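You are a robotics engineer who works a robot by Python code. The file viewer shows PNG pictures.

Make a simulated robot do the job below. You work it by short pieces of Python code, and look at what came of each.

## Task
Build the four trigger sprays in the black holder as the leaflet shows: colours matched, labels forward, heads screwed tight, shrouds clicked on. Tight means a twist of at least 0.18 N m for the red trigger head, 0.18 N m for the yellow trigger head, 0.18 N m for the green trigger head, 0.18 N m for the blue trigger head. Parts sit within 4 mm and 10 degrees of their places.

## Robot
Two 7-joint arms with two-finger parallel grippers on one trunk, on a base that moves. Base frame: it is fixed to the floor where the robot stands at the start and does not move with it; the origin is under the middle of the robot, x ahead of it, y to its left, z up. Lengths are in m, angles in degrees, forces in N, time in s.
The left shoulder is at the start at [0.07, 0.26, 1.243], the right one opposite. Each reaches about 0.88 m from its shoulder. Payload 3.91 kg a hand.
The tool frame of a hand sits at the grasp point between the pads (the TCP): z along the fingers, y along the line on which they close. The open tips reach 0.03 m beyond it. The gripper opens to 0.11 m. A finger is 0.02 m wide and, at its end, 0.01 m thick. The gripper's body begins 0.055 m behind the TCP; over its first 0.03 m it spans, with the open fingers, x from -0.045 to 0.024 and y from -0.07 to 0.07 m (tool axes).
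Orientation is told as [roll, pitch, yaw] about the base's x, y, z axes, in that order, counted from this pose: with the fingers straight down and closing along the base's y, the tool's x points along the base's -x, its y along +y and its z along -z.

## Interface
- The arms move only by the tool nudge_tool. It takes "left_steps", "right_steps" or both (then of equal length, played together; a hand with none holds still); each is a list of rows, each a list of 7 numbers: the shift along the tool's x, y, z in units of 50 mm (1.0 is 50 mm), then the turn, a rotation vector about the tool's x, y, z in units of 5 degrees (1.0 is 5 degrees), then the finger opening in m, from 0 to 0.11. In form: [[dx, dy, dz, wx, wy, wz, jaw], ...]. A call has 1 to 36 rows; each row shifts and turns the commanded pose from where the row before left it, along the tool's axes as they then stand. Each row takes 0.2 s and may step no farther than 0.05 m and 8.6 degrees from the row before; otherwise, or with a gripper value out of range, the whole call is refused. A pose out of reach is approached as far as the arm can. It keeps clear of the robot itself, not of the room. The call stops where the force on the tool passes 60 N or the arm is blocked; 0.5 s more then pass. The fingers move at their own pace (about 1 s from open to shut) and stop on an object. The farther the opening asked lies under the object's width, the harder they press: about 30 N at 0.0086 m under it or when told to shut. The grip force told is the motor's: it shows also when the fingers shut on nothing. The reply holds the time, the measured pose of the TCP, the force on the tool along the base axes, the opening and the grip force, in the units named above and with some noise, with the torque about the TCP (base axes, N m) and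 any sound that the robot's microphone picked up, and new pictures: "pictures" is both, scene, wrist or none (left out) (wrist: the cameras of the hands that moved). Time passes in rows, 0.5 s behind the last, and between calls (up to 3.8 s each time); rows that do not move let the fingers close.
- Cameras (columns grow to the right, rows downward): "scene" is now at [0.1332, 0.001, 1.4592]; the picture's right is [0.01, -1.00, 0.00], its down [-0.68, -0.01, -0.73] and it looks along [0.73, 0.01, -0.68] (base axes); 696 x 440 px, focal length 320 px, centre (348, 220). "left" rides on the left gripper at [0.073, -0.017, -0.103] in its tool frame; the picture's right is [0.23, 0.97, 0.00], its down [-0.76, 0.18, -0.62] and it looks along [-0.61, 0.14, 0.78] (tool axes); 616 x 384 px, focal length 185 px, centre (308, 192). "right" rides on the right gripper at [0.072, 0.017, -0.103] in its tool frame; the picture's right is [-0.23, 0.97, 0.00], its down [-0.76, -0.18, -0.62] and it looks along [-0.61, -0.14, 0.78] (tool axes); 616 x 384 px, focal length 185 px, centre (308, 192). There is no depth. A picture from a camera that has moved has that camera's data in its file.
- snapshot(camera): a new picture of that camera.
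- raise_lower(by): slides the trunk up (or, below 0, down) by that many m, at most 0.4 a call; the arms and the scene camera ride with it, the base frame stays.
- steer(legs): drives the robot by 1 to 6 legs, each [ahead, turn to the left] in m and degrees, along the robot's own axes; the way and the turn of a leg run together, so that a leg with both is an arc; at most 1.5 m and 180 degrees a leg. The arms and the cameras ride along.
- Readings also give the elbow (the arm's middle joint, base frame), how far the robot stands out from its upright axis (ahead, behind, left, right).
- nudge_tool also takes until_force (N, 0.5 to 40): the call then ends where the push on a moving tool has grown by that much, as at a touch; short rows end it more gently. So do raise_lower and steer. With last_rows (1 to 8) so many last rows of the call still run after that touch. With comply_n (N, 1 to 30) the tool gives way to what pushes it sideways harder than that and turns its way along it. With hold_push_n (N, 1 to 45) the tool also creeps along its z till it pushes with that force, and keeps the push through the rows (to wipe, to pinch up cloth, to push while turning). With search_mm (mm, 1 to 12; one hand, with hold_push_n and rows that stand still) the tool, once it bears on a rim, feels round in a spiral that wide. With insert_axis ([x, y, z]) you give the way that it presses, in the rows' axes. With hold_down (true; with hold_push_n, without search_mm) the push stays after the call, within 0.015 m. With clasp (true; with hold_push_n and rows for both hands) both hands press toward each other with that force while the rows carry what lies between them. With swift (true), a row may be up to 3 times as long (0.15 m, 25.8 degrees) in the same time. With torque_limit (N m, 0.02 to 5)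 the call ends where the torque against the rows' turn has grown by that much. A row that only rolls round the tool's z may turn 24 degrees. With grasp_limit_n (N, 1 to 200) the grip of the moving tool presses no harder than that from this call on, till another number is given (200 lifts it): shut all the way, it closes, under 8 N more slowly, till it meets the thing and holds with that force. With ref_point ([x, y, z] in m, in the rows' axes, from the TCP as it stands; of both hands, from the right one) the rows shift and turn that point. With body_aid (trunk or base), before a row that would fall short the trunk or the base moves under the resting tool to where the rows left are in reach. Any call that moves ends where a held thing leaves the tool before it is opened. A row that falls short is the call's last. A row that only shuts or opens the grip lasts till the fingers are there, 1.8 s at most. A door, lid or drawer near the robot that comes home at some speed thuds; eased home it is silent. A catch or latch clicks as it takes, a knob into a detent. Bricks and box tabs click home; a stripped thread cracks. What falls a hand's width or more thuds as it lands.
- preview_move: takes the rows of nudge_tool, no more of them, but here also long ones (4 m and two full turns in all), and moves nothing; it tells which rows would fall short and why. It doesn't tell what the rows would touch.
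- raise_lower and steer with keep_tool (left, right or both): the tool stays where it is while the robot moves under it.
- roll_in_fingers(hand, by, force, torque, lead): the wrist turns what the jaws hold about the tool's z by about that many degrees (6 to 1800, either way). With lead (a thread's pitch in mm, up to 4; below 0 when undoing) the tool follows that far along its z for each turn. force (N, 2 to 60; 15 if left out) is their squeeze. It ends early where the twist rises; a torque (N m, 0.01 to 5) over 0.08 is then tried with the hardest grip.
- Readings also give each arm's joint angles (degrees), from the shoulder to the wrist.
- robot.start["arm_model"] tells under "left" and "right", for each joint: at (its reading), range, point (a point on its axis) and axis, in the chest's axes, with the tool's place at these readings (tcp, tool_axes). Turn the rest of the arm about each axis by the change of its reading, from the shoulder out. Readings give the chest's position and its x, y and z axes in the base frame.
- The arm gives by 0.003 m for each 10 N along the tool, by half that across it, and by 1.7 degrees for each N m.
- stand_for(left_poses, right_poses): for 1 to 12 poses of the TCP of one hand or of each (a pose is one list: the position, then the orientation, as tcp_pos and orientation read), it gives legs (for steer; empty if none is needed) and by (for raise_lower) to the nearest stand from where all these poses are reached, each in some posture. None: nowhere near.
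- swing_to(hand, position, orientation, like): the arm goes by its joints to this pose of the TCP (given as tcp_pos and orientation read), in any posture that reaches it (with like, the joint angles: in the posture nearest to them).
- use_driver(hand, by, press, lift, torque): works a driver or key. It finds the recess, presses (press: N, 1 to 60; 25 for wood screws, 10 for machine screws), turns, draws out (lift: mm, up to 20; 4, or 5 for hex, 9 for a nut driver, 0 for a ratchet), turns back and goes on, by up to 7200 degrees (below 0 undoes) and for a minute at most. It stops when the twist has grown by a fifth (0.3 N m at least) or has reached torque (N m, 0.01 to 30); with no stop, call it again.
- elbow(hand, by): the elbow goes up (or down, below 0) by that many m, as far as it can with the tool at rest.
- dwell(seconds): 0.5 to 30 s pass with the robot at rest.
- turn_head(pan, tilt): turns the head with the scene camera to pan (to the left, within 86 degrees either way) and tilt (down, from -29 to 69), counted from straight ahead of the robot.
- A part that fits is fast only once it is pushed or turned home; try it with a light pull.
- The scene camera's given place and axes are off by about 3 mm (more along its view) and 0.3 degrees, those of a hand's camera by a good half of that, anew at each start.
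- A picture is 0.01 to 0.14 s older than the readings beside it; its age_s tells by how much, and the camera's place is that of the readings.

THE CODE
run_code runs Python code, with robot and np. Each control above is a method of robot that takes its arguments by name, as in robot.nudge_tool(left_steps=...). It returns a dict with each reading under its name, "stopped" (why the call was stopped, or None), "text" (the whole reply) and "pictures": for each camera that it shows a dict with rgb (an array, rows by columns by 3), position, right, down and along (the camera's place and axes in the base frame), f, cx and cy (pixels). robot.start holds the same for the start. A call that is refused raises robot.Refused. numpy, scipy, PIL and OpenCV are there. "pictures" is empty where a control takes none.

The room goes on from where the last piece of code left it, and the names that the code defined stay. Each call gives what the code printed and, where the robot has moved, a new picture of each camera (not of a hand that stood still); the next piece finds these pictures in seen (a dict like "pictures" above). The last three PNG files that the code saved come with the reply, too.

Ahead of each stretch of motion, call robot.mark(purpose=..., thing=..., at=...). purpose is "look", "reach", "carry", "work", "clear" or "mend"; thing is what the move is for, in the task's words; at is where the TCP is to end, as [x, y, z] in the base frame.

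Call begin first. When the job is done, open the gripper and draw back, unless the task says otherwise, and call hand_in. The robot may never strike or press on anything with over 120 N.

Request:
begin()

```text
The code runs in /workdir/runs/start0.
time_s: 0.0
left_tcp_pos: [0.3641, 0.1292, 1.2881]
left_orientation: [-0.1, 0.0, 0.2]
left_contact_force: [0.5, -0.6, 1.1]
left_torque: [0.03, 0.02, -0.01]
left_finger_gap: 0.1102
left_gripper_force: 0.1
left_joint angles: [142.3, 22.0, -92.7, 117.9, -80.2, 50.6, -170.6]
left_elbow: [0.2954, 0.3761, 1.5289]
right_tcp_pos: [0.3609, -0.1425, 1.2955]
right_orientation: [0.1, -0.1, 0.1]
right_contact_force: [-0.8, 0.1, 0.8]
right_torque: [0.02, 0.01, -0.01]
right_finger_gap: 0.1097
right_gripper_force: 0.1
right_joint angles: [142.1, 23.9, -90.4, 118.5, -83.6, 51.6, -172.5]
right_elbow: [0.2921, -0.3832, 1.5242]
trunk travel left (down, up): [-0.753, 0.187]
robot x, y, heading: [-0.0008, 0.0007, -0.2]
stands out: [0.413, 0.284, 0.432, 0.443]
chest position: [0.001, 0.0001, 1.2432]
chest axes: [[1.0, 0.0, -0.0001], [0.0, 1.0, 0.0], [0.0001, 0.0, 1.0]]
head pan, tilt: [0.7, 42.8]
at 0 s; pictures: scene, right, left
```

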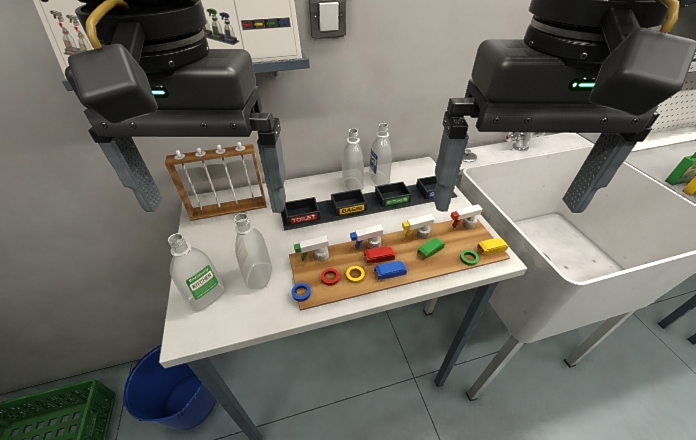

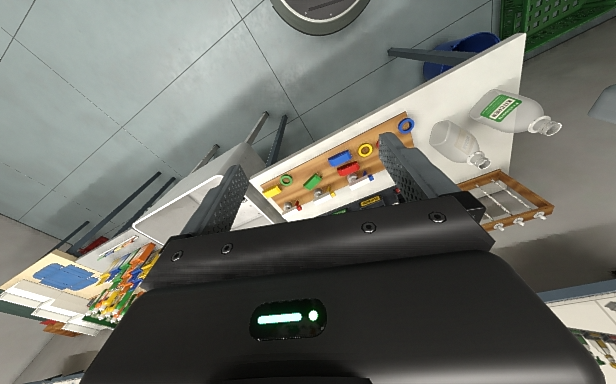

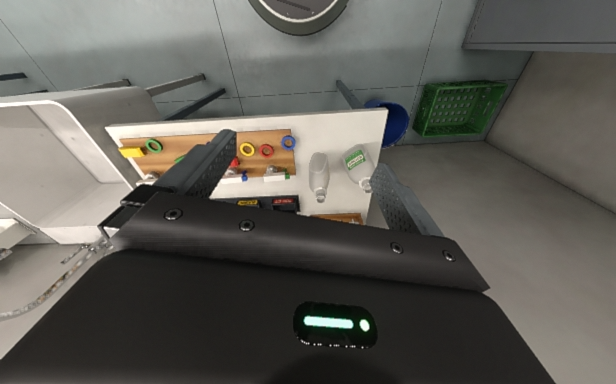

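```python
from PIL import Image
import numpy as np, cv2, json
print(robot.start.keys())
print(robot.start['text'][:200])
for k,v in robot.start['pictures'].items():
    print(k,{a:(b if a!='rgb' else b.shape) for a,b in v.items()})
print(json.dumps(robot.start['arm_model'],default=lambda x:np.array(x).tolist()))
def crop(p,box,scale,name):
    im=Image.fromarray(p['rgb'] if isinstance(p,dict) else p).crop(box)
    im=im.resize((int(im.width*scale),int(im.height*scale)),Image.LANCZOS)
    im.save(name)
S=robot.start['pictures']['scene']
crop(S,(150,110,540,370),4,'a.png')
crop(S,(20,0,350,110),4,'b.png')
print([m for m in dir(robot) if not m.startswith('_')])
```

```text
dict_keys(['stopped', 'text', 'time_s', 'left_tcp_pos', 'left_orientation', 'left_contact_force', 'left_torque', 'left_finger_gap', 'left_gripper_force', 'left_joint angles', 'left_elbow', 'right_tcp_pos', 'right_orientation', 'right_contact_force', 'right_torque', 'right_finger_gap', 'right_gripper_force', 'right_joint angles', 'right_elbow', 'trunk travel left (down, up)', 'robot x, y, heading', 'stands out', 'chest position', 'chest axes', 'head pan, tilt', 'pictures', 'arm_model'])
time_s: 0.0
left_tcp_pos: [0.3641, 0.1292, 1.2881]
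left_orientation: [-0.1, 0.0, 0.2]
left_contact_force: [0.5, -0.6, 1.1]
left_torque: [0.03, 0.02, -0.01]
left_finger_gap: 0.1102
left_gripper_force: 
scene {'position': array([1.3320e-01, 1.0000e-03, 1.4592e+00]), 'right': array([ 0.0128, -0.9999,  0.    ]), 'down': array([-0.6798, -0.0087, -0.7334]), 'along': array([ 0.7333,  0.0094, -0.6798]), 'f': 319.5, 'cx': 348.0, 'cy': 220.0, 'age_s': 0.042, 'rgb': (440, 696, 3)}
right {'position': array([ 0.2868, -0.1278,  1.4005]), 'right': array([2.281e-01, 9.736e-01, 9.000e-04]), 'down': array([ 0.7605, -0.1787,  0.6243]), 'along': array([ 0.608 , -0.1417, -0.7812]), 'f': 185.4, 'cx': 308.0, 'cy': 192.0, 'age_s': 0.031, 'rgb': (384, 616, 3)}
left {'position': array([0.2934, 0.1117, 1.3905]), 'right': array([-0.2296,  0.9733, -0.0011]), 'down': array([0.7606, 0.1801, 0.6238]), 'along': array([ 0.6074,  0.1424, -0.7816]), 'f': 185.4, 'cx': 308.0, 'cy': 192.0, 'age_s': 0.039, 'rgb': (384, 616, 3)}
{"left": {"at": [142.28, 22.01, -92.74, 117.89, -80.21, 50.6, -170.64], "range": [[-66.0, 170.0], [-23.0, 147.0], [-147.0, 147.0], [2.0, 144.0], [-84.0, 84.0], [-115.0, 115.0], [-172.0, 172.0]], "point": [[0.0698, 0.1878, 0.0001], [0.0698, 0.2602, 0.0001], [0.1342, 0.3027, 0.0833], [0.2927, 0.3733, 0.2859], [0.3053, 0.1395, 0.285], [0.3644, 0.1298, 0.2358], [0.3645, 0.1297, 0.1808]], "axis": [[0.0, -1.0, 0.0], [-0.7911, 0.0, 0.6117], [-0.5671, -0.3748, -0.7334], [0.7792, 0.0443, -0.6252], [-0.6261, 0.1019, -0.7731], [0.1615, 0.9869, -0.0008], [-0.0005, 0.0009, 1.0]], "slides": [false, false, false, false, false, false, false], "tcp": [0.3645, 0.1296, 0.0458], "tool_axes": [[-1.0, -0.0012, -0.0005], [-0.0012, 1.0, -0.0009], [0.0005, -0.0009, -1.0]]}, "right": {"at": [142.12, 23.87, -90.42, 118.47, -83.65, 51.61, -172.46], "range": [[-66.0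, 170.0], [-23.0, 147.0], [-147.0, 147.0], [2.0, 144.0], [-84.0, 84.0], [-115.0, 115.0], [-172.0, 172.0]], "point": [[0.0698, -0.1878, 0.0001], [0.0698, -0.2601, 0.0001], [0.1336, -0.3061, 0.082], [0.2902, -0.3849, 0.283], [0.299, -0.1511, 0.2917], [0.3593, -0.143, 0.2436], [0.3593, -0.143, 0.1886]], "axis": [[0.0, -1.0, 0.0], [0.7893, 0.0, -0.6139], [0.5615, -0.4046, 0.7219], [-0.7875, 0.0067, 0.6163], [0.6147, 0.0803, 0.7847], [-0.1311, 0.9914, 0.0013], [0.0012, 0.0014, -1.0]], "slides": [false, false, false, false, false, false, false], "tcp": [0.3595, -0.1428, 0.0536], "tool_axes": [[-1.0, 0.0002, -0.0012], [0.0002, 1.0, 0.0014], [0.0012, 0.0014, -1.0]]}}
['Refused', 'start']
at 0 s; pictures: a.png, b.png
```

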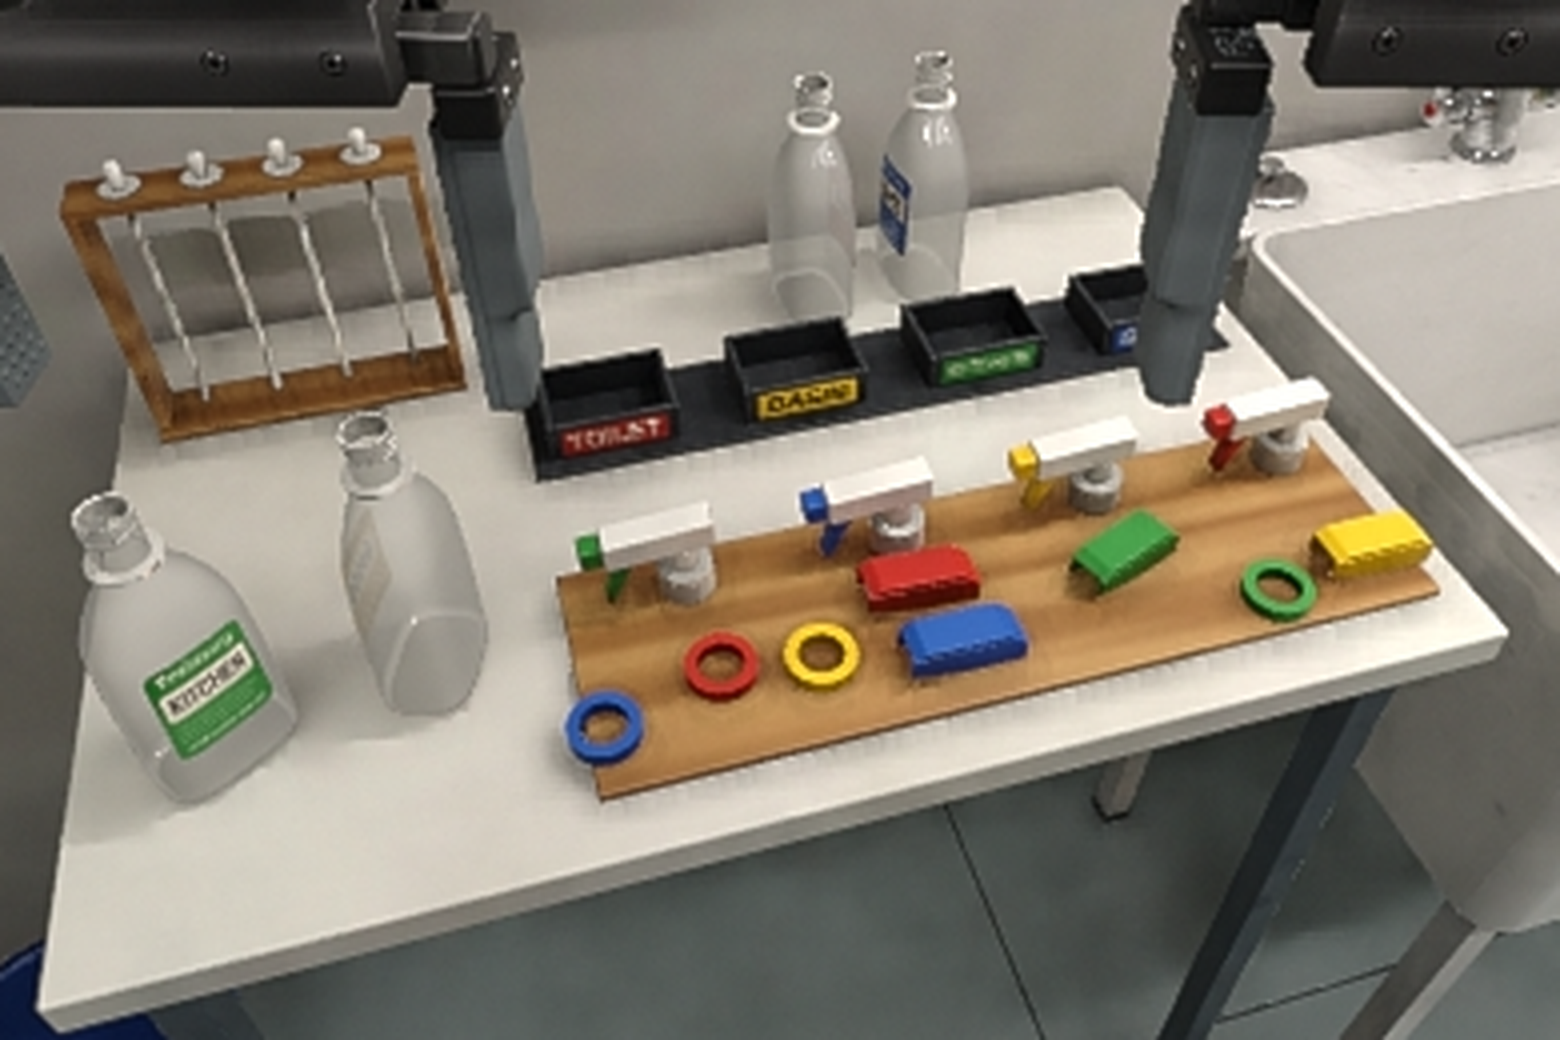

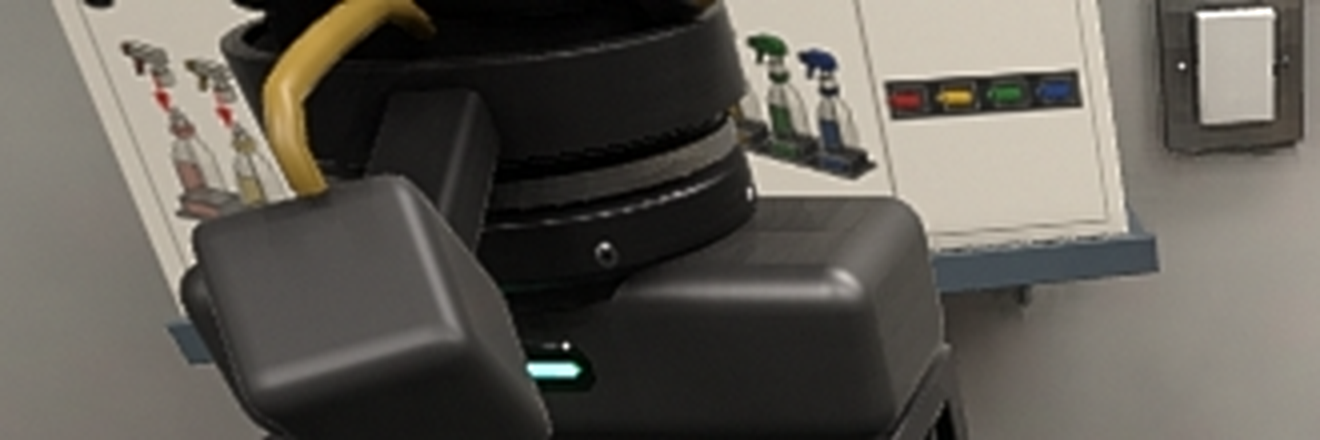

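```python
robot.mark(purpose="look", thing="leaflet", at=[0.364,0.129,1.288])
r=robot.turn_head(pan=20,tilt=12)
print(r['text'])
P1=r['pictures']['scene']
print({a:b for a,b in P1.items() if a!='rgb'})
```

```text
time_s: 1.4
left_tcp_pos: [0.3641, 0.1292, 1.2881]
left_orientation: [-0.1, 0.0, 0.2]
left_contact_force: [1.0, 0.2, 0.3]
left_torque: [0.01, 0.02, -0.03]
left_finger_gap: 0.1102
left_gripper_force: 0.0
left_joint angles: [142.3, 22.0, -92.7, 117.9, -80.2, 50.6, -170.6]
left_elbow: [0.2954, 0.3761, 1.5289]
right_tcp_pos: [0.3609, -0.1425, 1.2955]
right_orientation: [0.1, -0.1, 0.1]
right_contact_force: [-0.5, 0.0, 0.3]
right_torque: [-0.02, -0.01, -0.03]
right_finger_gap: 0.1097
right_gripper_force: 0.0
right_joint angles: [142.1, 23.9, -90.4, 118.5, -83.6, 51.6, -172.5]
right_elbow: [0.2879, -0.3824, 1.5244]
trunk travel left (down, up): [-0.753, 0.187]
robot x, y, heading: [-0.0008, 0.0007, -0.2]
stands out: [0.413, 0.284, 0.432, 0.443]
chest position: [0.001, 0.0001, 1.2432]
chest axes: [[1.0, 0.0, -0.0002], [0.0, 1.0, 0.0], [0.0002, 0.0, 1.0]]
head pan, tilt: [20.0, 12.0]
{'position': array([0.1379, 0.0319, 1.5078]), 'right': array([ 3.422e-01, -9.396e-01, -1.000e-04]), 'down': array([-0.1952, -0.071 , -0.9782]), 'along': array([ 0.9191,  0.3348, -0.2077]), 'f': 319.5, 'cx': 348.0, 'cy': 220.0, 'age_s': 0.029}
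at 1 s; pictures: scene
```

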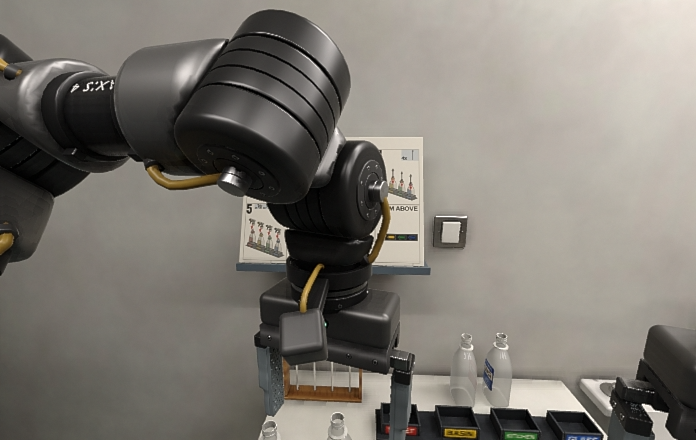

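```python
R0=robot.start['pictures']['right'];L0=robot.start['pictures']['left']
def ray(p,u,v):
    d=np.array(p['along'])+(u-p['cx'])/p['f']*np.array(p['right'])+(v-p['cy'])/p['f']*np.array(p['down'])
    return np.array(p['position'],float),d/np.linalg.norm(d)
def tri(*obs):
    A=np.zeros((3,3));b=np.zeros(3)
    for p,u,v in obs:
        o,d=ray(p,u,v);M=np.eye(3)-np.outer(d,d);A+=M;b+=M@o
    X=np.linalg.solve(A,b)
    return X,[np.round(proj(p,X)-[u,v],1) for p,u,v in obs]
def proj(p,X):
    d=np.array(X)-p['position']
    z=d@p['along']
    return np.stack([p['cx']+p['f']*(d@p['right'])/z,p['cy']+p['f']*(d@p['down'])/z],-1)
def onz(p,u,v,z):
    o,d=ray(p,u,v);return o+d*(z-o[2])/d[2]
np.set_printoptions(precision=4,suppress=True,linewidth=160)
print('blue ring',tri((S,301,292),(R0,405,126),(L0,289,143)))
print('yellow ring',tri((S,355.3,273.5),(R0,365.5,150),(L0,248,149)))
print('green ring',tri((S,469.5,257.5),(R0,286,181),(L0,153.5,146)))
print('corner',tri((S,159.5,363),(R0,526,33),(L0,388,109)))
print('green bottle top',tri((S,176,239),(R0,555,128),(L0,367,186)))
print('bottle2 top',tri((S,240.5,218),(R0,485,164),(L0,320,197)))
crop(R0,(230,20,580,240),4,'a.png')
crop(L0,(90,90,410,240),4.5,'b.png')
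crop(P1,(250,310,620,440),4,'c.png')
```

```text
blue ring (array([0.5355, 0.1078, 0.862 ]), [array([0.7, 2.4]), array([1.3, 0.9]), array([-0.5,  0.6])])
yellow ring (array([ 0.5791, -0.0103,  0.8731]), [array([0.2, 2.4]), array([0.9, 0.6]), array([-0.8,  0.8])])
green ring (array([ 0.6335, -0.2847,  0.8728]), [array([0.8, 1.2]), array([0.7, 0.1]), array([-0.3,  0.6])])
corner (array([0.3799, 0.3521, 0.8596]), [array([0.7, 2.2]), array([ 2., -0.]), array([-0.7,  0.9])])
green bottle top (array([0.5146, 0.3036, 1.0506]), [array([2.2, 2.5]), array([ 2.4, -0.7]), array([0.2, 2. ])])
bottle2 top (array([0.5778, 0.2089, 1.043 ]), [array([1.8, 2.6]), array([ 1.7, -0.2]), array([0. , 1.9])])
at 1 s; pictures: a.png, b.png, c.png
```

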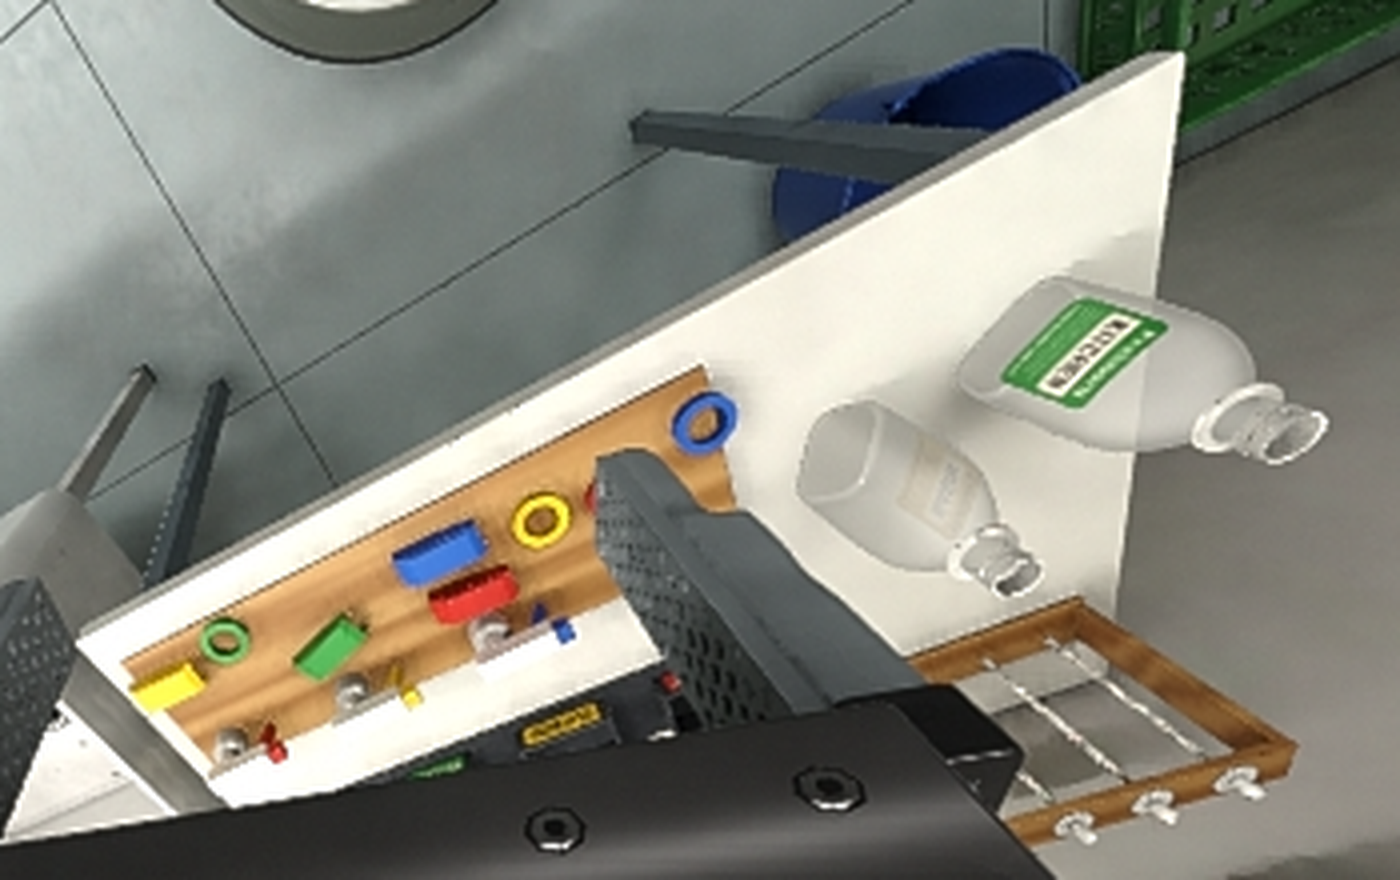

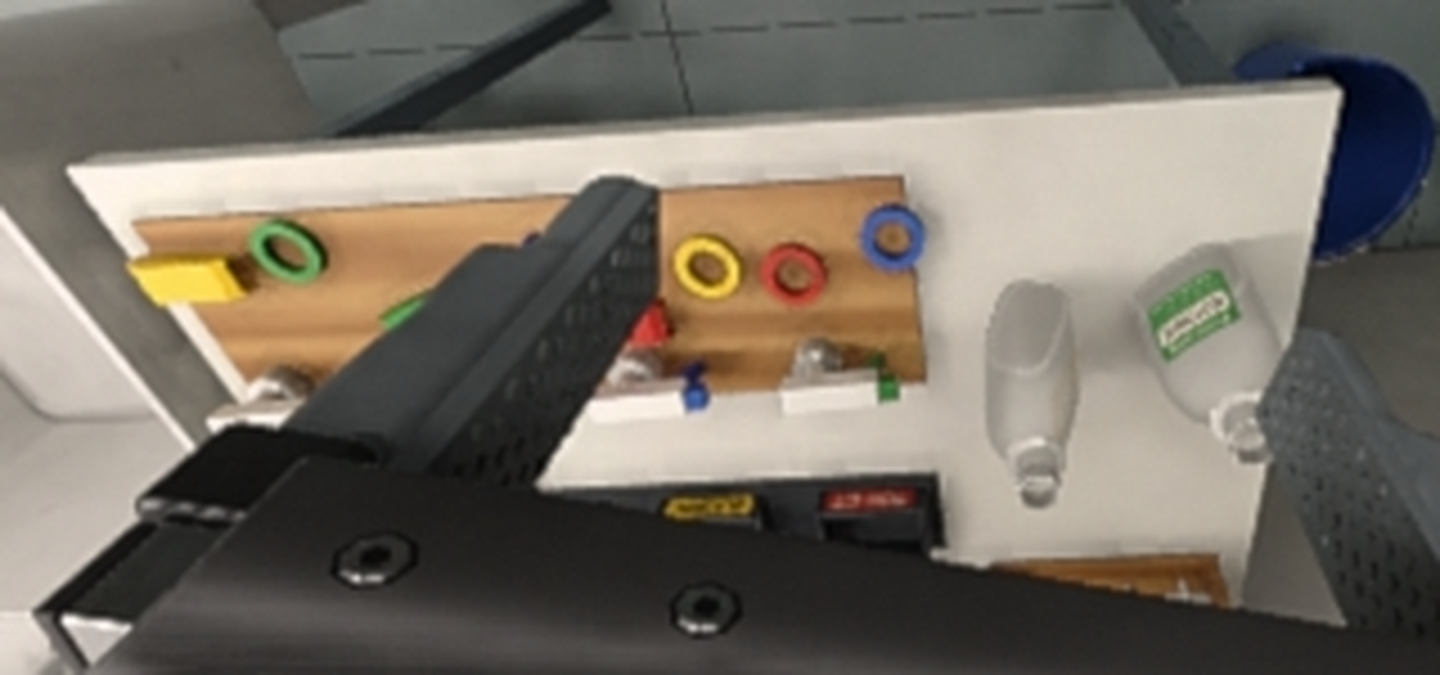

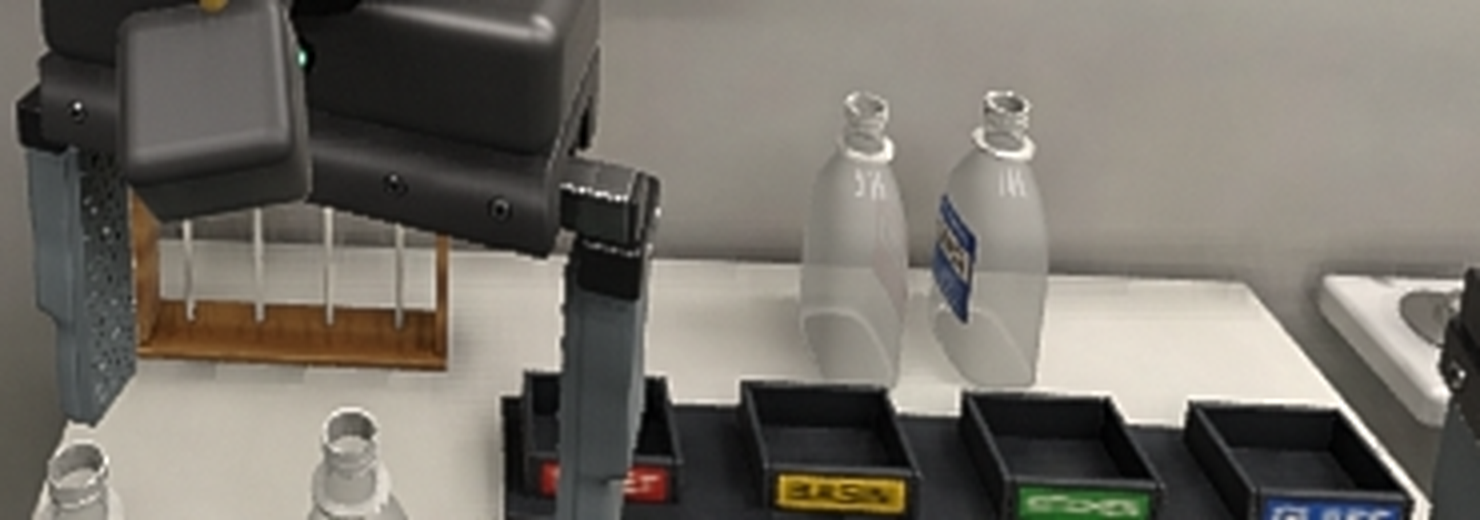

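```python
zt=0.857
for n,(u,v) in dict(FL=(159.5,363),FR=(526.5,268),BR=(430,156.5),hFL=(284.5,230),hFR=(457,196),boardFL=(300,309),boardFR=(510,258),boardBL=(289,254.5),rackL=(191,220),rackR=(266,206.5)).items():
    print(n,onz(S,u,v,zt))
print('red top',tri((S,353.3,131),(P1,466.5,336.5)), onz(S,353.3,131,1.045),onz(P1,466.5,336.5,1.045))
print('blue top',tri((S,383.3,126),(P1,501.5,336.3)), onz(S,383.3,126,1.045),onz(P1,501.5,336.3,1.045))
print('BR',onz(P1,561,381,zt))
for u,v in [(236,268),(431,271),(421,137)]:
    print(ray(P1,u,v))
print(tri((S,309,63),(P1,431,271)))
```

```text
FL [0.385  0.3567 0.857 ]
FR [ 0.6198 -0.4187  0.857 ]
BR [ 1.1162 -0.2758  0.857 ]
hFL [0.7412 0.1791 0.857 ]
hFR [ 0.8935 -0.3181  0.857 ]
boardFL [0.5024 0.1081 0.857 ]
boardFR [ 0.6505 -0.3905  0.857 ]
boardBL [0.6549 0.1542 0.857 ]
rackL [0.7772 0.4446 0.857 ]
rackR [0.8374 0.2483 0.857 ]
red top (array([ 0.9588, -0.0023,  1.0332]), [array([-0.3,  0.2]), array([ 0.4, -0.2])]) [ 0.9371 -0.0031  1.045 ] [ 0.9372 -0.0006  1.045 ]
blue top (array([ 0.9939, -0.0891,  1.0315]), [array([-0.2,  0.1]), array([ 0.2, -0.1])]) [ 0.9675 -0.0869  1.045 ] [ 0.969 -0.085  1.045]
BR [ 1.1121 -0.2722  0.857 ]
(array([0.1379, 0.0319, 1.5078]), array([ 0.7193,  0.6106, -0.3313]))
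(array([0.1379, 0.0319, 1.5078]), array([ 0.9344,  0.0759, -0.3481]))
(array([0.1379, 0.0319, 1.5078]), array([0.9904, 0.131 , 0.0438]))
(array([0.8156, 0.0874, 1.255 ]), [array([ 0.2, -0.2]), array([-0.2,  0.1])])
at 1 s; pictures: none, as the robot has not moved
```

```python
from scipy.spatial.transform import Rotation as Rot, Slerp
from scipy.optimize import least_squares
RD=np.diag([-1.,1,-1])
def o2R(o): return Rot.from_euler('xyz',o,degrees=True).as_matrix()@RD
def R2o(R): return Rot.from_matrix(R@RD).as_euler('xyz',degrees=True)
ST=dict(robot.start)
LOG=[]
def upd(r):
    for k,v in r.items():
        if k not in('pictures',): ST[k]=v
    LOG.append(r)
    return r
upd(r)
def pose(h): return np.array(ST[h+'_tcp_pos'],float),o2R(ST[h+'_orientation'])
AM=robot.start['arm_model']
def fk(h,q,chest=None,full=False):
    m=AM[h];T=np.eye(4);pts=[];axs=[]
    for i in range(7):
        a=np.array(m['axis'][i],float);a/=np.linalg.norm(a);p=np.array(m['point'][i])
        pts.append(T[:3,:3]@p+T[:3,3]);axs.append(T[:3,:3]@a)
        Ri=Rot.from_rotvec(a*np.radians(q[i]-m['at'][i])).as_matrix()
        Ti=np.eye(4);Ti[:3,:3]=Ri;Ti[:3,3]=p-Ri@p;T=T@Ti
    p=T[:3,:3]@np.array(m['tcp'])+T[:3,3];R=T[:3,:3]@np.array(m['tool_axes']).T
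    if chest is None: chest=(np.array(ST['chest position']),np.array(ST['chest axes']).T)
    c,C=chest
    if full: return c+C@p,C@R,c+np.array(pts)@C.T,np.array(axs)@C.T
    return c+C@p,C@R
def ik(h,p,R,q0=None,chest=None,w=0.002,margin=4):
    rg=np.array(AM[h]['range']);q0=np.array(ST[h+'_joint angles'] if q0 is None else q0,float)
    q0=np.clip(q0,rg[:,0]+margin+.01,rg[:,1]-margin-.01)
    def f(q):
        a,B=fk(h,q,chest);return np.r_[(a-p)*100,Rot.from_matrix(B@R.T).as_rotvec()*20,w*(q-q0)]
    s=least_squares(f,q0,bounds=(rg[:,0]+margin,rg[:,1]-margin),max_nfev=80)
    a,B=fk(h,s.x,chest)
    return s.x,np.linalg.norm(a-p),np.degrees(Rot.from_matrix(B@R.T).magnitude())
def brief(r=None,hs=('left','right')):
    r=r or ST
    print('t',r.get('time_s'),'stopped:',r.get('stopped'))
    for h in hs:
        if h+'_tcp_pos' in r: print(h,r[h+'_tcp_pos'],r[h+'_orientation'],'F',r[h+'_contact_force'],'T',r[h+'_torque'],'gap',r[h+'_finger_gap'],'gf',r[h+'_gripper_force'],'q',r[h+'_joint angles'])
    known=set(robot.start.keys())
    for k,v in r.items():
        if k not in known: print('  ',k,':',v)
print(fk('left',ST['left_joint angles']))
for h in ('left','right'):
    _,_,pts,ax=fk(h,ST[h+'_joint angles'],full=True);print(np.linalg.norm(np.diff(pts,axis=0),axis=1))
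# base front edge from both hand cameras
for z in (0.1,0.2,0.3): print(z,onz(L0,297,35,z),onz(R0,319,35,z))
r=robot.preview_move(left_steps=[[0,4,2,0,0,-18,0.11]]);print(r['text'])
r=robot.preview_move(left_steps=[[0,4,2,0,0,18,0.11]]);print(r['text'])
r=robot.preview_move(right_steps=[[0,-4,2,0,0,-18,0.11]]);print(r['text'])
r=robot.preview_move(right_steps=[[0,-4,2,0,0,18,0.11]]);print(r['text'])
print(r.keys())
```

```text
(array([0.3654, 0.1295, 1.2891]), array([[-1.    , -0.001 ,  0.0009],
       [-0.001 ,  1.    , -0.0011],
       [-0.0009, -0.0011, -1.    ]]))
[0.0724 0.1135 0.2667 0.2341 0.0775 0.055 ]
[0.0723 0.1136 0.2667 0.2341 0.0776 0.055 ]
0.1 [0.2707 0.0448 0.1   ] [ 0.2645 -0.0609  0.1   ]
0.2 [0.2724 0.05   0.2   ] [ 0.2662 -0.066   0.2   ]
0.3 [0.2742 0.0552 0.3   ] [ 0.2679 -0.0712  0.3   ]
every row is in reach
left hand would fall short: row 1 (row 1: joint 1, 7 at its end (1 is at the shoulder); short by 0.202 m and 82.0 degrees; another posture of the arm reaches the last pose; with body_aid the robot looks for a place from which the rows are in reach)
right hand would fall short: row 1 (row 1: joint 1, 7 at its end (1 is at the shoulder); short by 0.208 m and 84.0 degrees; another posture of the arm reaches the last pose; with body_aid the robot looks for a place from which the rows are in reach)
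every row is in reach
dict_keys(['stopped', 'text', 'every row is in reach', 'pictures'])
at 1 s; pictures: scene
```

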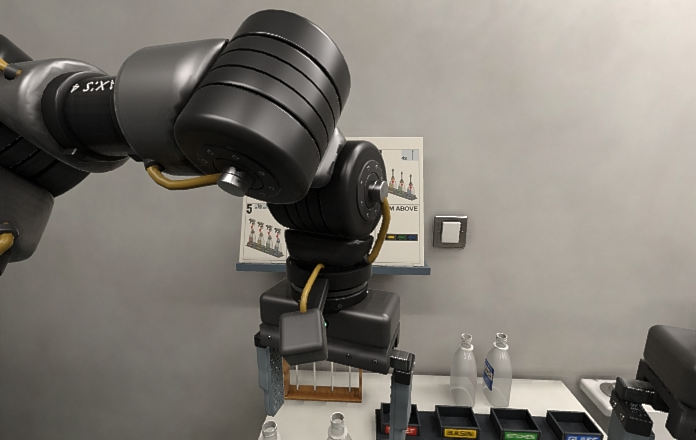

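```python
robot.mark(purpose="look", thing="floor in front of the table", at=[0.364,0.129,1.288])
r=upd(robot.turn_head(pan=0,tilt=69))
P2=r['pictures']['scene']
print({a:b for a,b in P2.items() if a!='rgb'})
crop(P2,(0,0,696,440),2,'a.png')
```

```text
{'position': array([0.1062, 0.    , 1.4272]), 'right': array([ 0.0012, -1.    ,  0.    ]), 'down': array([-0.9319, -0.0011, -0.3626]), 'along': array([ 0.3626,  0.0004, -0.9319]), 'f': 319.5, 'cx': 348.0, 'cy': 220.0, 'age_s': 0.048}
at 3 s; pictures: scene, a.png
```

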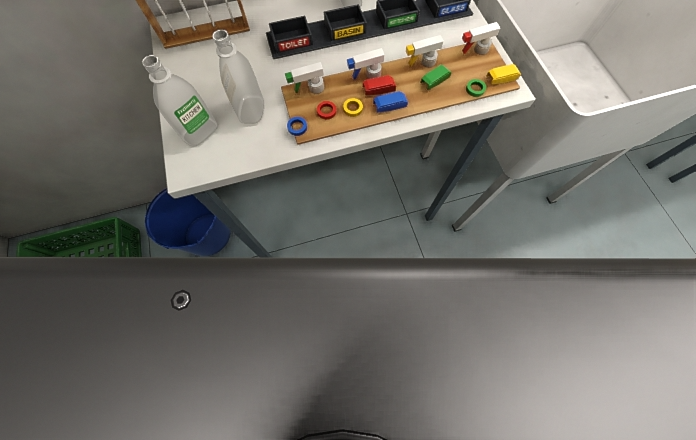

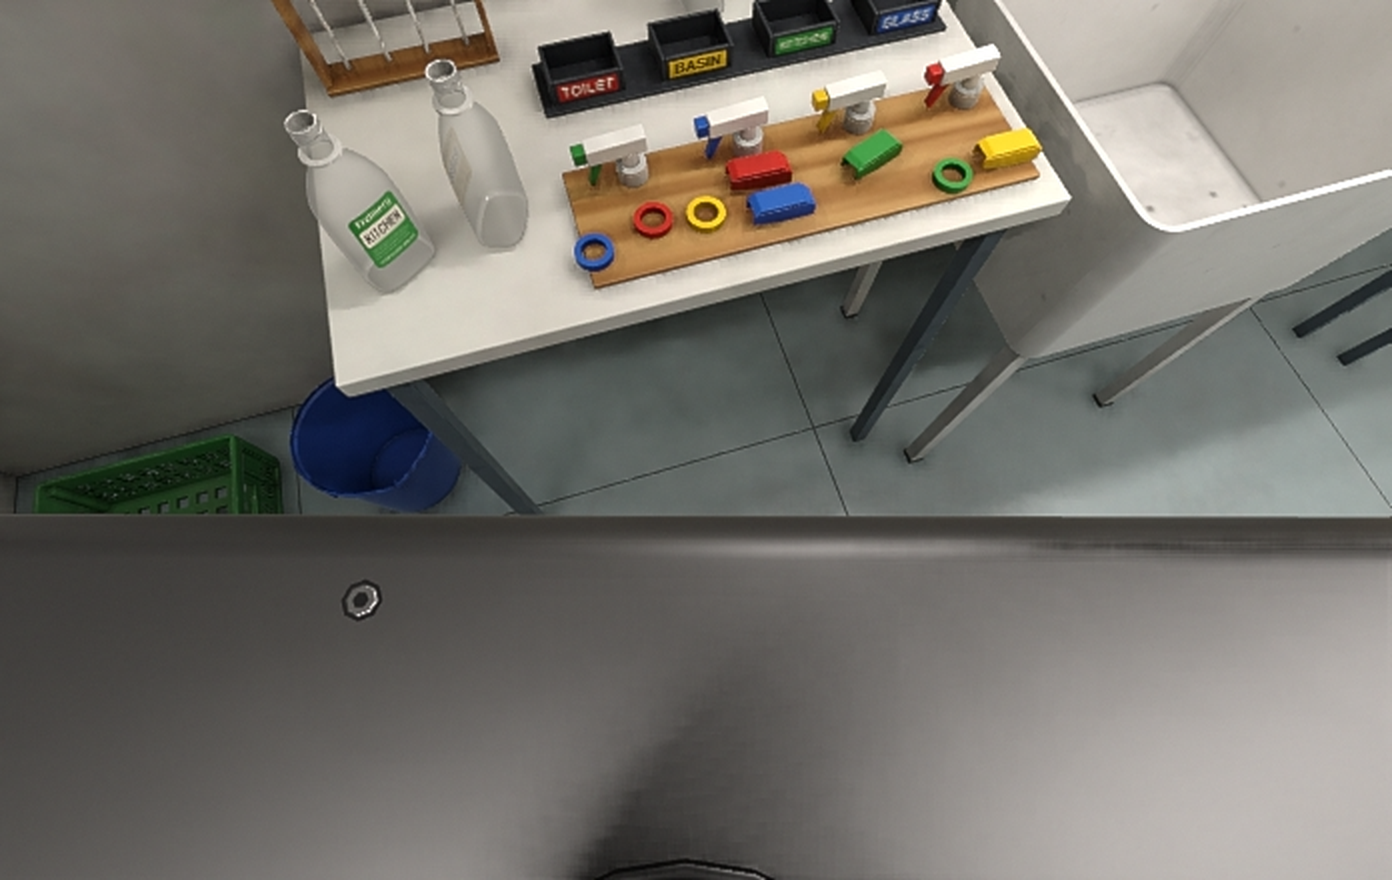

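```python
TH=np.radians(17.0);NV=np.array([np.cos(TH),np.sin(TH),0]);TV=np.array([-np.sin(TH),np.cos(TH),0]);ZV=np.array([0,0,1.])
def W(n,t,z): return n*NV+t*TV+z*ZV
def NT(p): p=np.array(p);return np.array([p@NV,p@TV,p[2]])
def sim(legs,x):
    x=list(x)
    for s,a in legs:
        ar=np.radians(a);ch=s if abs(a)<1e-6 else 2*s/ar*np.sin(ar/2)
        h=np.radians(x[2])+ar/2;x=[x[0]+ch*np.cos(h),x[1]+ch*np.sin(h),x[2]+a]
    return np.array(x)
goal=W(0.23,-0.25,0)
x0=ST['robot x, y, heading']
mk=lambda v:[[0.05,-v[0]],[v[1],0],[0.08,v[0]+17.2]]
s=least_squares(lambda v:(sim(mk(v),x0)[:2]-goal[:2]),[40,0.2],x_scale=[50,0.2])
legs=[[round(float(a),4),round(float(b),2)] for a,b in mk(s.x)];print(legs,sim(legs,x0),goal)
robot.mark(purpose="reach", thing="bottles and black holder", at=list(map(float,goal+W(0.364,0.129,1.288))))
r=upd(robot.steer(legs=legs))
print(r['text'])
P3=r['pictures']['scene']
print({a:b for a,b in P3.items() if a!='rgb'})
crop(P3,(0,0,696,300),2.2,'a.png')
```

```text
[[0.05, -39.11], [0.2227, 0.0], [0.08, 56.31]] [ 0.293  -0.1718 17.    ] [ 0.293  -0.1718  0.    ]
time_s: 9.4
left_tcp_pos: [0.6075, 0.0526, 1.2871]
left_orientation: [-0.1, 0.1, 16.1]
left_contact_force: [-0.2, -0.3, 0.0]
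left_torque: [0.0, -0.02, 0.01]
left_finger_gap: 0.1102
left_gripper_force: 0.1
left_joint angles: [142.2, 22.1, -92.7, 118.0, -80.2, 50.5, -170.6]
left_elbow: [0.472, 0.2662, 1.5283]
right_tcp_pos: [0.6778, -0.2108, 1.2954]
right_orientation: [0.1, 0.0, 16.2]
right_contact_force: [-0.3, -1.1, -0.2]
right_torque: [0.02, 0.0, 0.02]
right_finger_gap: 0.1097
right_gripper_force: 0.2
right_joint angles: [142.8, 23.9, -91.5, 118.6, -82.5, 51.7, -172.3]
right_elbow: [0.6759, -0.4642, 1.5313]
trunk travel left (down, up): [-0.753, 0.187]
robot x, y, heading: [0.2941, -0.1752, 16.2]
stands out: [0.413, 0.284, 0.433, 0.444]
chest position: [0.2935, -0.173, 1.2438]
chest axes: [[0.9605, 0.2783, -0.0005], [-0.2783, 0.9605, -0.0003], [0.0004, 0.0005, 1.0]]
head pan, tilt: [0.1, 68.7]
{'position': array([ 0.3951, -0.1439,  1.4274]), 'right': array([ 0.2795, -0.9602,  0.0003]), 'down': array([-0.8949, -0.2606, -0.3622]), 'along': array([ 0.3479,  0.1009, -0.9321]), 'f': 319.5, 'cx': 348.0, 'cy': 220.0, 'age_s': 0.039}
at 9 s; pictures: scene, right, left, a.png
```

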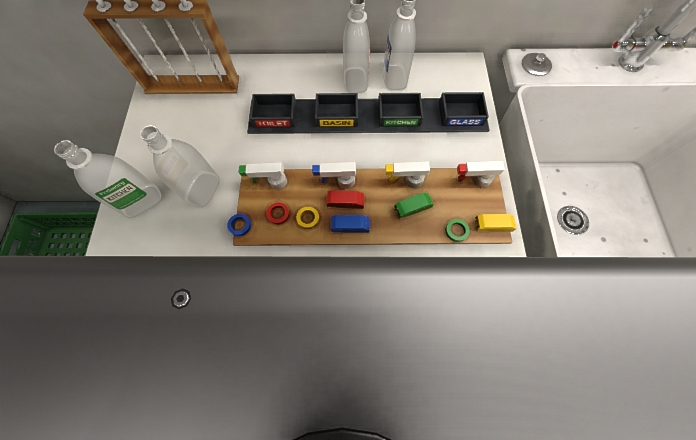

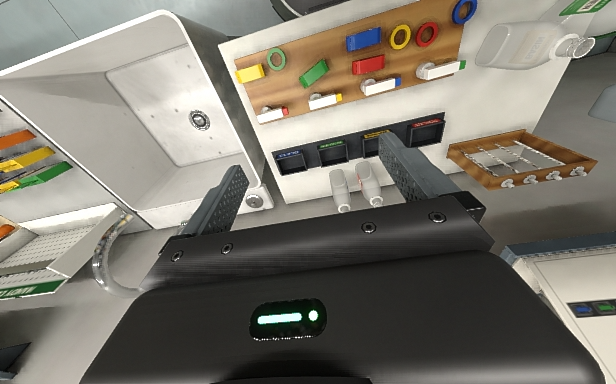

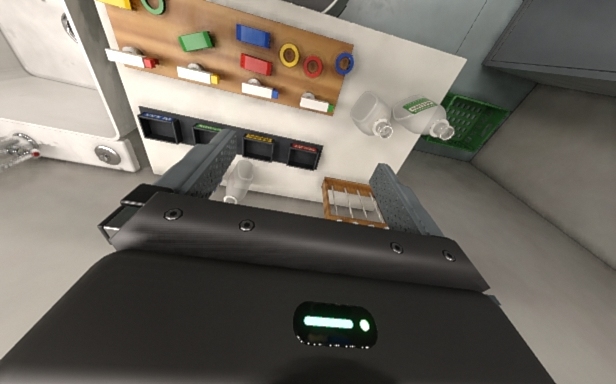

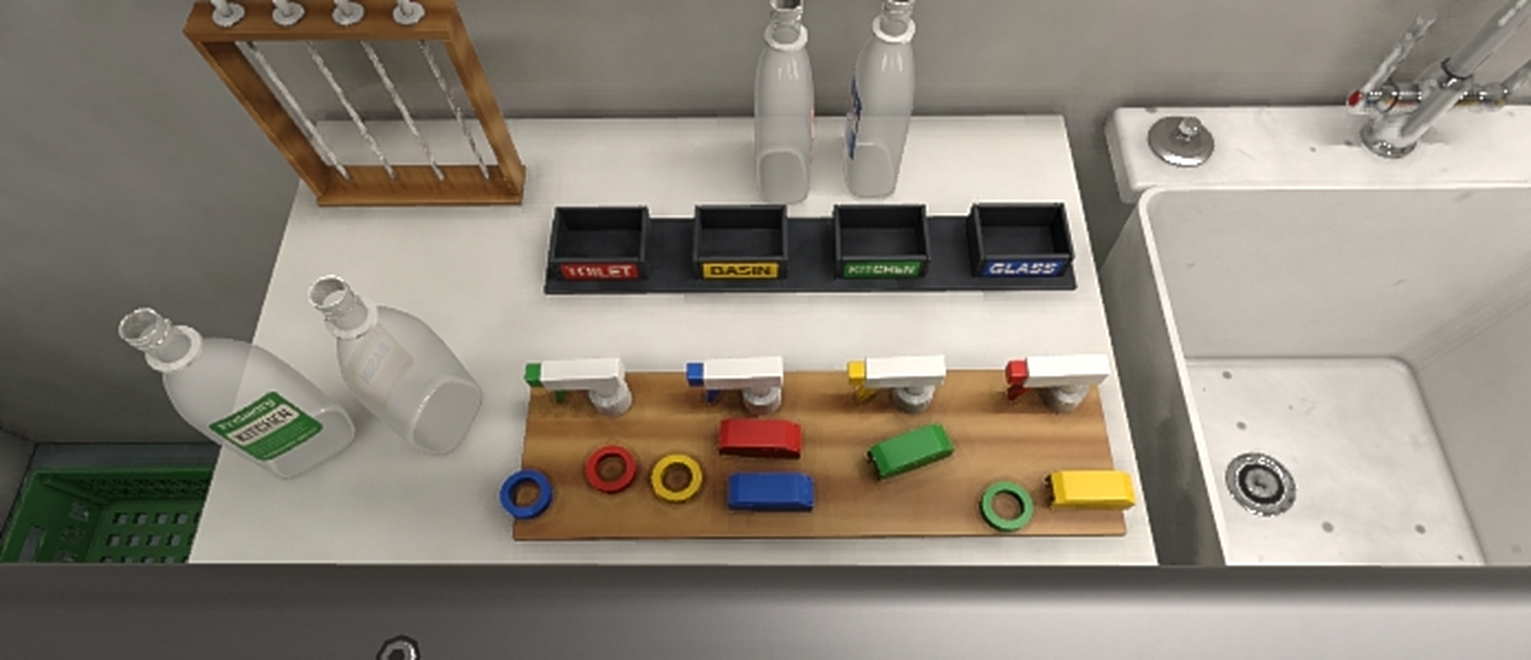

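```python
R3=seen['right'];L3=seen['left'];S3=seen['scene']
def Rt(yaw,tilt=0,tilt_az=0):
    """tool orientation: fingers down, table-relative yaw; then the fingers lean by tilt toward table azimuth tilt_az"""
    R=Rot.from_euler('z',yaw+17.0,degrees=True).as_matrix()@RD
    az=np.radians(tilt_az+17.0);ax=np.array([np.sin(az),-np.cos(az),0])
    return Rot.from_rotvec(ax*np.radians(tilt)).as_matrix()@R
def dense_path(p0,R0,j0,wps,blend=0.03):
    P=[np.array(p0,float)];Rs=[Rot.from_matrix(R0)];J=[j0]
    for w in wps:
        P.append(np.array(w[0],float));Rs.append(Rs[-1] if w[1] is None else Rot.from_matrix(w[1]));J.append(J[-1] if len(w)<3 or w[2] is None else w[2])
    pp=[];qq=[];jj=[]
    for i in range(len(P)-1):
        dv=(Rs[i].inv()*Rs[i+1]).as_rotvec()
        L=max(np.linalg.norm(P[i+1]-P[i]),np.degrees(np.linalg.norm(dv))*0.05/8.6,0.002)
        k=max(2,int(np.ceil(L/0.001)))
        for s in np.arange(k)/k:
            pp.append(P[i]+s*(P[i+1]-P[i]));qq.append((Rs[i]*Rot.from_rotvec(dv*s)).as_quat());jj.append(J[i]+s*(J[i+1]-J[i]))
    pp.append(P[-1]);qq.append(Rs[-1].as_quat());jj.append(J[-1])
    pp=np.array(pp);qq=np.array(qq);jj=np.array(jj)
    for i in range(1,len(qq)):
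        if qq[i]@qq[i-1]<0: qq[i]*=-1
    m=int(blend/0.001)
    if m>0 and len(wps)>1:
        n=len(pp);p2=pp.copy();q2=qq.copy()
        for i in range(n):
            k=min(m,i,n-1-i);p2[i]=pp[i-k:i+k+1].mean(0);q2[i]=qq[i-k:i+k+1].mean(0)
        pp,qq=p2,q2/np.linalg.norm(q2,axis=1)[:,None]
    return pp,Rot.from_quat(qq),jj
CMDJ={'left':0.11,'right':0.11}
def mkrows(h,wps,v=0.04,n=None,blend=0.03,start=None,ease=True):
    p0,R0=start or pose(h)
    pp,RR,jj=dense_path(p0,R0,CMDJ[h],wps,blend)
    ds=np.maximum(np.maximum(np.linalg.norm(np.diff(pp,axis=0),axis=1),np.degrees((RR[:-1].inv()*RR[1:]).magnitude())*0.05/8.6),1e-7)
    s=np.r_[0,np.cumsum(ds)]
    def prof(n):
        w=np.ones(n)
        if ease and n>=4: w[0]=0.5;w[-1]=0.35;w[-2]=0.7
        return w
    if n is None:
        n=1
        while s[-1]/prof(n).sum()>v: n+=1
    w=prof(n);tgt=np.cumsum(w)/w.sum()*s[-1]
    rows=[];p,R=np.array(p0),Rot.from_matrix(R0);sl=Slerp(s,RR)
    for x in tgt:
        x=min(x,s[-1]);pn=np.array([np.interp(x,s,pp[:,k]) for k in range(3)]);Rn=sl(x)
        d=R.inv().apply(pn-p)/0.05;wv=np.degrees((R.inv()*Rn).as_rotvec())/5
        rows.append([*map(float,d),*map(float,wv),float(np.clip(np.interp(x,s,jj),0,0.11))]);p,R=pn,Rn
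    return rows
def move(h,wps,v=0.04,blend=0.03,hold=0,pictures='none',show=True,ease=True,start=None,**kw):
    rows=mkrows(h,wps,v,blend=blend,ease=ease,start=start)
    rows+=[[0,0,0,0,0,0,rows[-1][6]]]*hold
    while rows:
        part,rows=rows[:36],rows[36:]
        r=upd(robot.nudge_tool(**{h+'_steps':part},pictures=pictures if not rows else 'none',**kw));CMDJ[h]=part[-1][6]
        if r['stopped']: break
    if show: brief(r,(h,))
    return r
def move2(wl,wr,v=0.04,blend=0.03,pictures='none',**kw):
    n=max(len(mkrows('left',wl,v,blend=blend)),len(mkrows('right',wr,v,blend=blend)))
    a=mkrows('left',wl,n=n,blend=blend);b=mkrows('right',wr,n=n,blend=blend)
    while a:
        pa,a,pb,b=a[:36],a[36:],b[:36],b[36:]
        r=upd(robot.nudge_tool(left_steps=pa,right_steps=pb,pictures=pictures if not a else 'none',**kw));CMDJ['left']=pa[-1][6];CMDJ['right']=pb[-1][6]
        if r['stopped']: break
    brief(r);return r
def prev(h,wps,blend=0.03):
    rows=mkrows(h,wps,0.045,blend=blend)
    if len(rows)>36: rows=mkrows(h,wps,n=36,blend=blend,ease=False)
    return robot.preview_move(**{h+'_steps':rows})['text']
def mark(purpose,thing,at): robot.mark(purpose=purpose,thing=thing,at=[round(float(x),4) for x in at])
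gt=tri((S,176,239),(P2,151,62),(P3,65,149),(L3,447,132));print('green top',gt,NT(gt[0]))
yt=tri((S,240.7,218),(P2,220.3,35.5),(P3,149.5,133),(L3,385,131),(R3,583,46));print('yellow top',yt,NT(yt[0]))
for nm,o in dict(bring=[(S,301,291.5),(P2,297,125.7),(P3,239,224.3)],gring=[(S,469.5,256.7),(P2,476.3,87),(P3,457.7,229.5)],hFL=[(S,284.5,230),(P2,273,57.5),(P3,248,133.3)],bFL=[(S,300.3,309.6),(P2,297.7,143.7),(P3,233.3,245.5)],bFR=[(S,509.7,258),(P2,519.5,89),(P3,512,243)],BR=[(S,430,156.5),(P3,483.3,52.3)]).items():
    X=tri(*o);print(nm,NT(X[0]),X[1])
for yaw in (40,90,140,180):
    print(yaw,prev('left',[(W(0.58,0.14,1.16),Rt(yaw/2)),(W(0.58,0.14,1.04),Rt(yaw)),(W(0.58,0.14,1.16),Rt(yaw)),(W(0.81,-0.37,1.12),Rt(yaw-35)),(W(0.81,-0.37,1.04),Rt(yaw-35))]))
```

```text
green top (array([0.5288, 0.3153, 1.0406]), [array([1. , 0.6]), array([1.2, 0. ]), array([-1.5,  1.1]), array([0.3, 1.6])]) [0.5978 0.1469 1.0406]
yellow top (array([0.5855, 0.2109, 1.0404]), [array([1.9, 0.9]), array([2. , 1.1]), array([-0. ,  2.3]), array([0.9, 1.7]), array([3.7, 1.7])]) [0.6216 0.0305 1.0404]
bring [ 0.5466 -0.0531  0.8687] [array([0. , 0.1]), array([-0.2, -0.2]), array([0.2, 0.1])]
gring [ 0.5292 -0.459   0.8723] [array([-0.2, -0. ]), array([-0.3, -0.2]), array([0.5, 0.4])]
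hFL [ 0.7569 -0.0457  0.8616] [array([ 0.1, -0.2]), array([0.3, 0.6]), array([-0.4, -0.4])]
bFL [ 0.5083 -0.044   0.8602] [array([0.1, 0.1]), array([-0.2, -0.1]), array([0.1, 0.1])]
bFR [ 0.5066 -0.5613  0.8583] [array([0. , 0.3]), array([-0.3, -0.3]), array([0.4, 0.2])]
BR [ 0.9782 -0.5841  0.8634] [array([-0.1, -0.1]), array([0.1, 0.2])]
40 left hand would fall short: row 6, 7, 23, 24, 25 (row 6: joint 5, 7 at its end (1 is at the shoulder); short by 0.012 m and 1.0 degrees; no clear posture reaches the last pose from here; it does with the base 0.1 m ahead and 0.0 to the left; it does with the tool turned by [-14.0, -6.0, 0.0] degrees about the base axes; with body_aid the robot looks for a place from which the rows are in reach)
90 left hand would fall short: row 27, 28 (row 27: the arm would meet the robot's body; short by 0.018 m and 1.0 degrees; no clear posture reaches the last pose from here; it does with the base 0.1 m ahead and 0.0 to the left; it does with the tool turned by [-5.0, -14.0, 0.0] degrees about the base axes; with body_aid the robot looks for a place from which the rows are in reach)
140 left hand would fall short: row 33, 34 (row 33: the arm would meet the robot's body; short by 0.018 m and 1.0 degrees; no clear posture reaches the last pose from here; it does with the base 0.1 m ahead and 0.0 to the left; it does with the tool turned by [-3.0, -15.0, 0.0] degrees about the base axes; with body_aid the robot looks for a place from which the rows are in reach)
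180 left hand would fall short: row 34, 35 (row 34: the arm would meet the robot's body; short by 0.013 m and 1.0 degrees; no clear posture reaches the last pose from here; it does with the base 0.1 m ahead and 0.0 to the left; it does with the tool turned by [7.0, -13.0, 0.0] degrees about the base axes; with body_aid the robot looks for a place from which the rows are in reach)
at 9 s; pictures: scene
```

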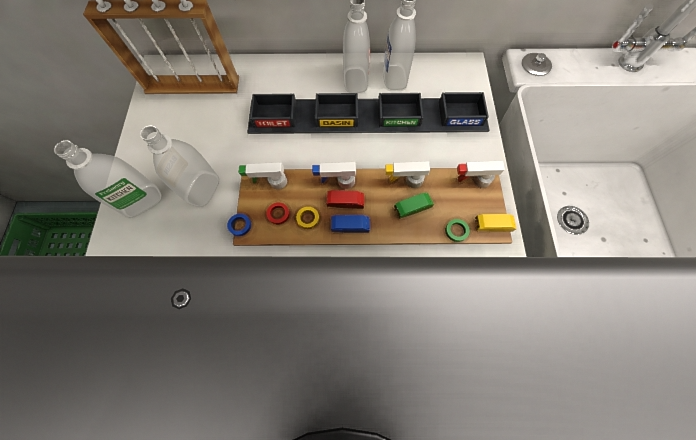

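```python
tgt=W(0.598,0.145,1.16)
print(prev('left',[(tgt,Rt(100))]))
mark("reach","green bottle",tgt)
r=move('left',[(tgt,Rt(100),0.07)],pictures='wrist')
L4=r['pictures']['left']
mark("look","leaflet",tgt)
r=upd(robot.turn_head(pan=24,tilt=14))
P4=r['pictures']['scene']
crop(P4,(170,60,530,330),4.2,'a.png')
```

```text
every row is in reach
t 13.5 stopped: None
left [0.5281, 0.3139, 1.1612] [0.1, 0.0, 117.3] F [0.0, -0.2, -0.7] T [-0.02, 0.0, -0.02] gap 0.0739 gf 0.2 q [151.8, 59.6, -129.4, 131.9, -84.3, 31.6, -105.5]
   left joints allow a turn about the tool's z of : [60.0, -270.0]
at 15 s; pictures: scene, left, a.png
```

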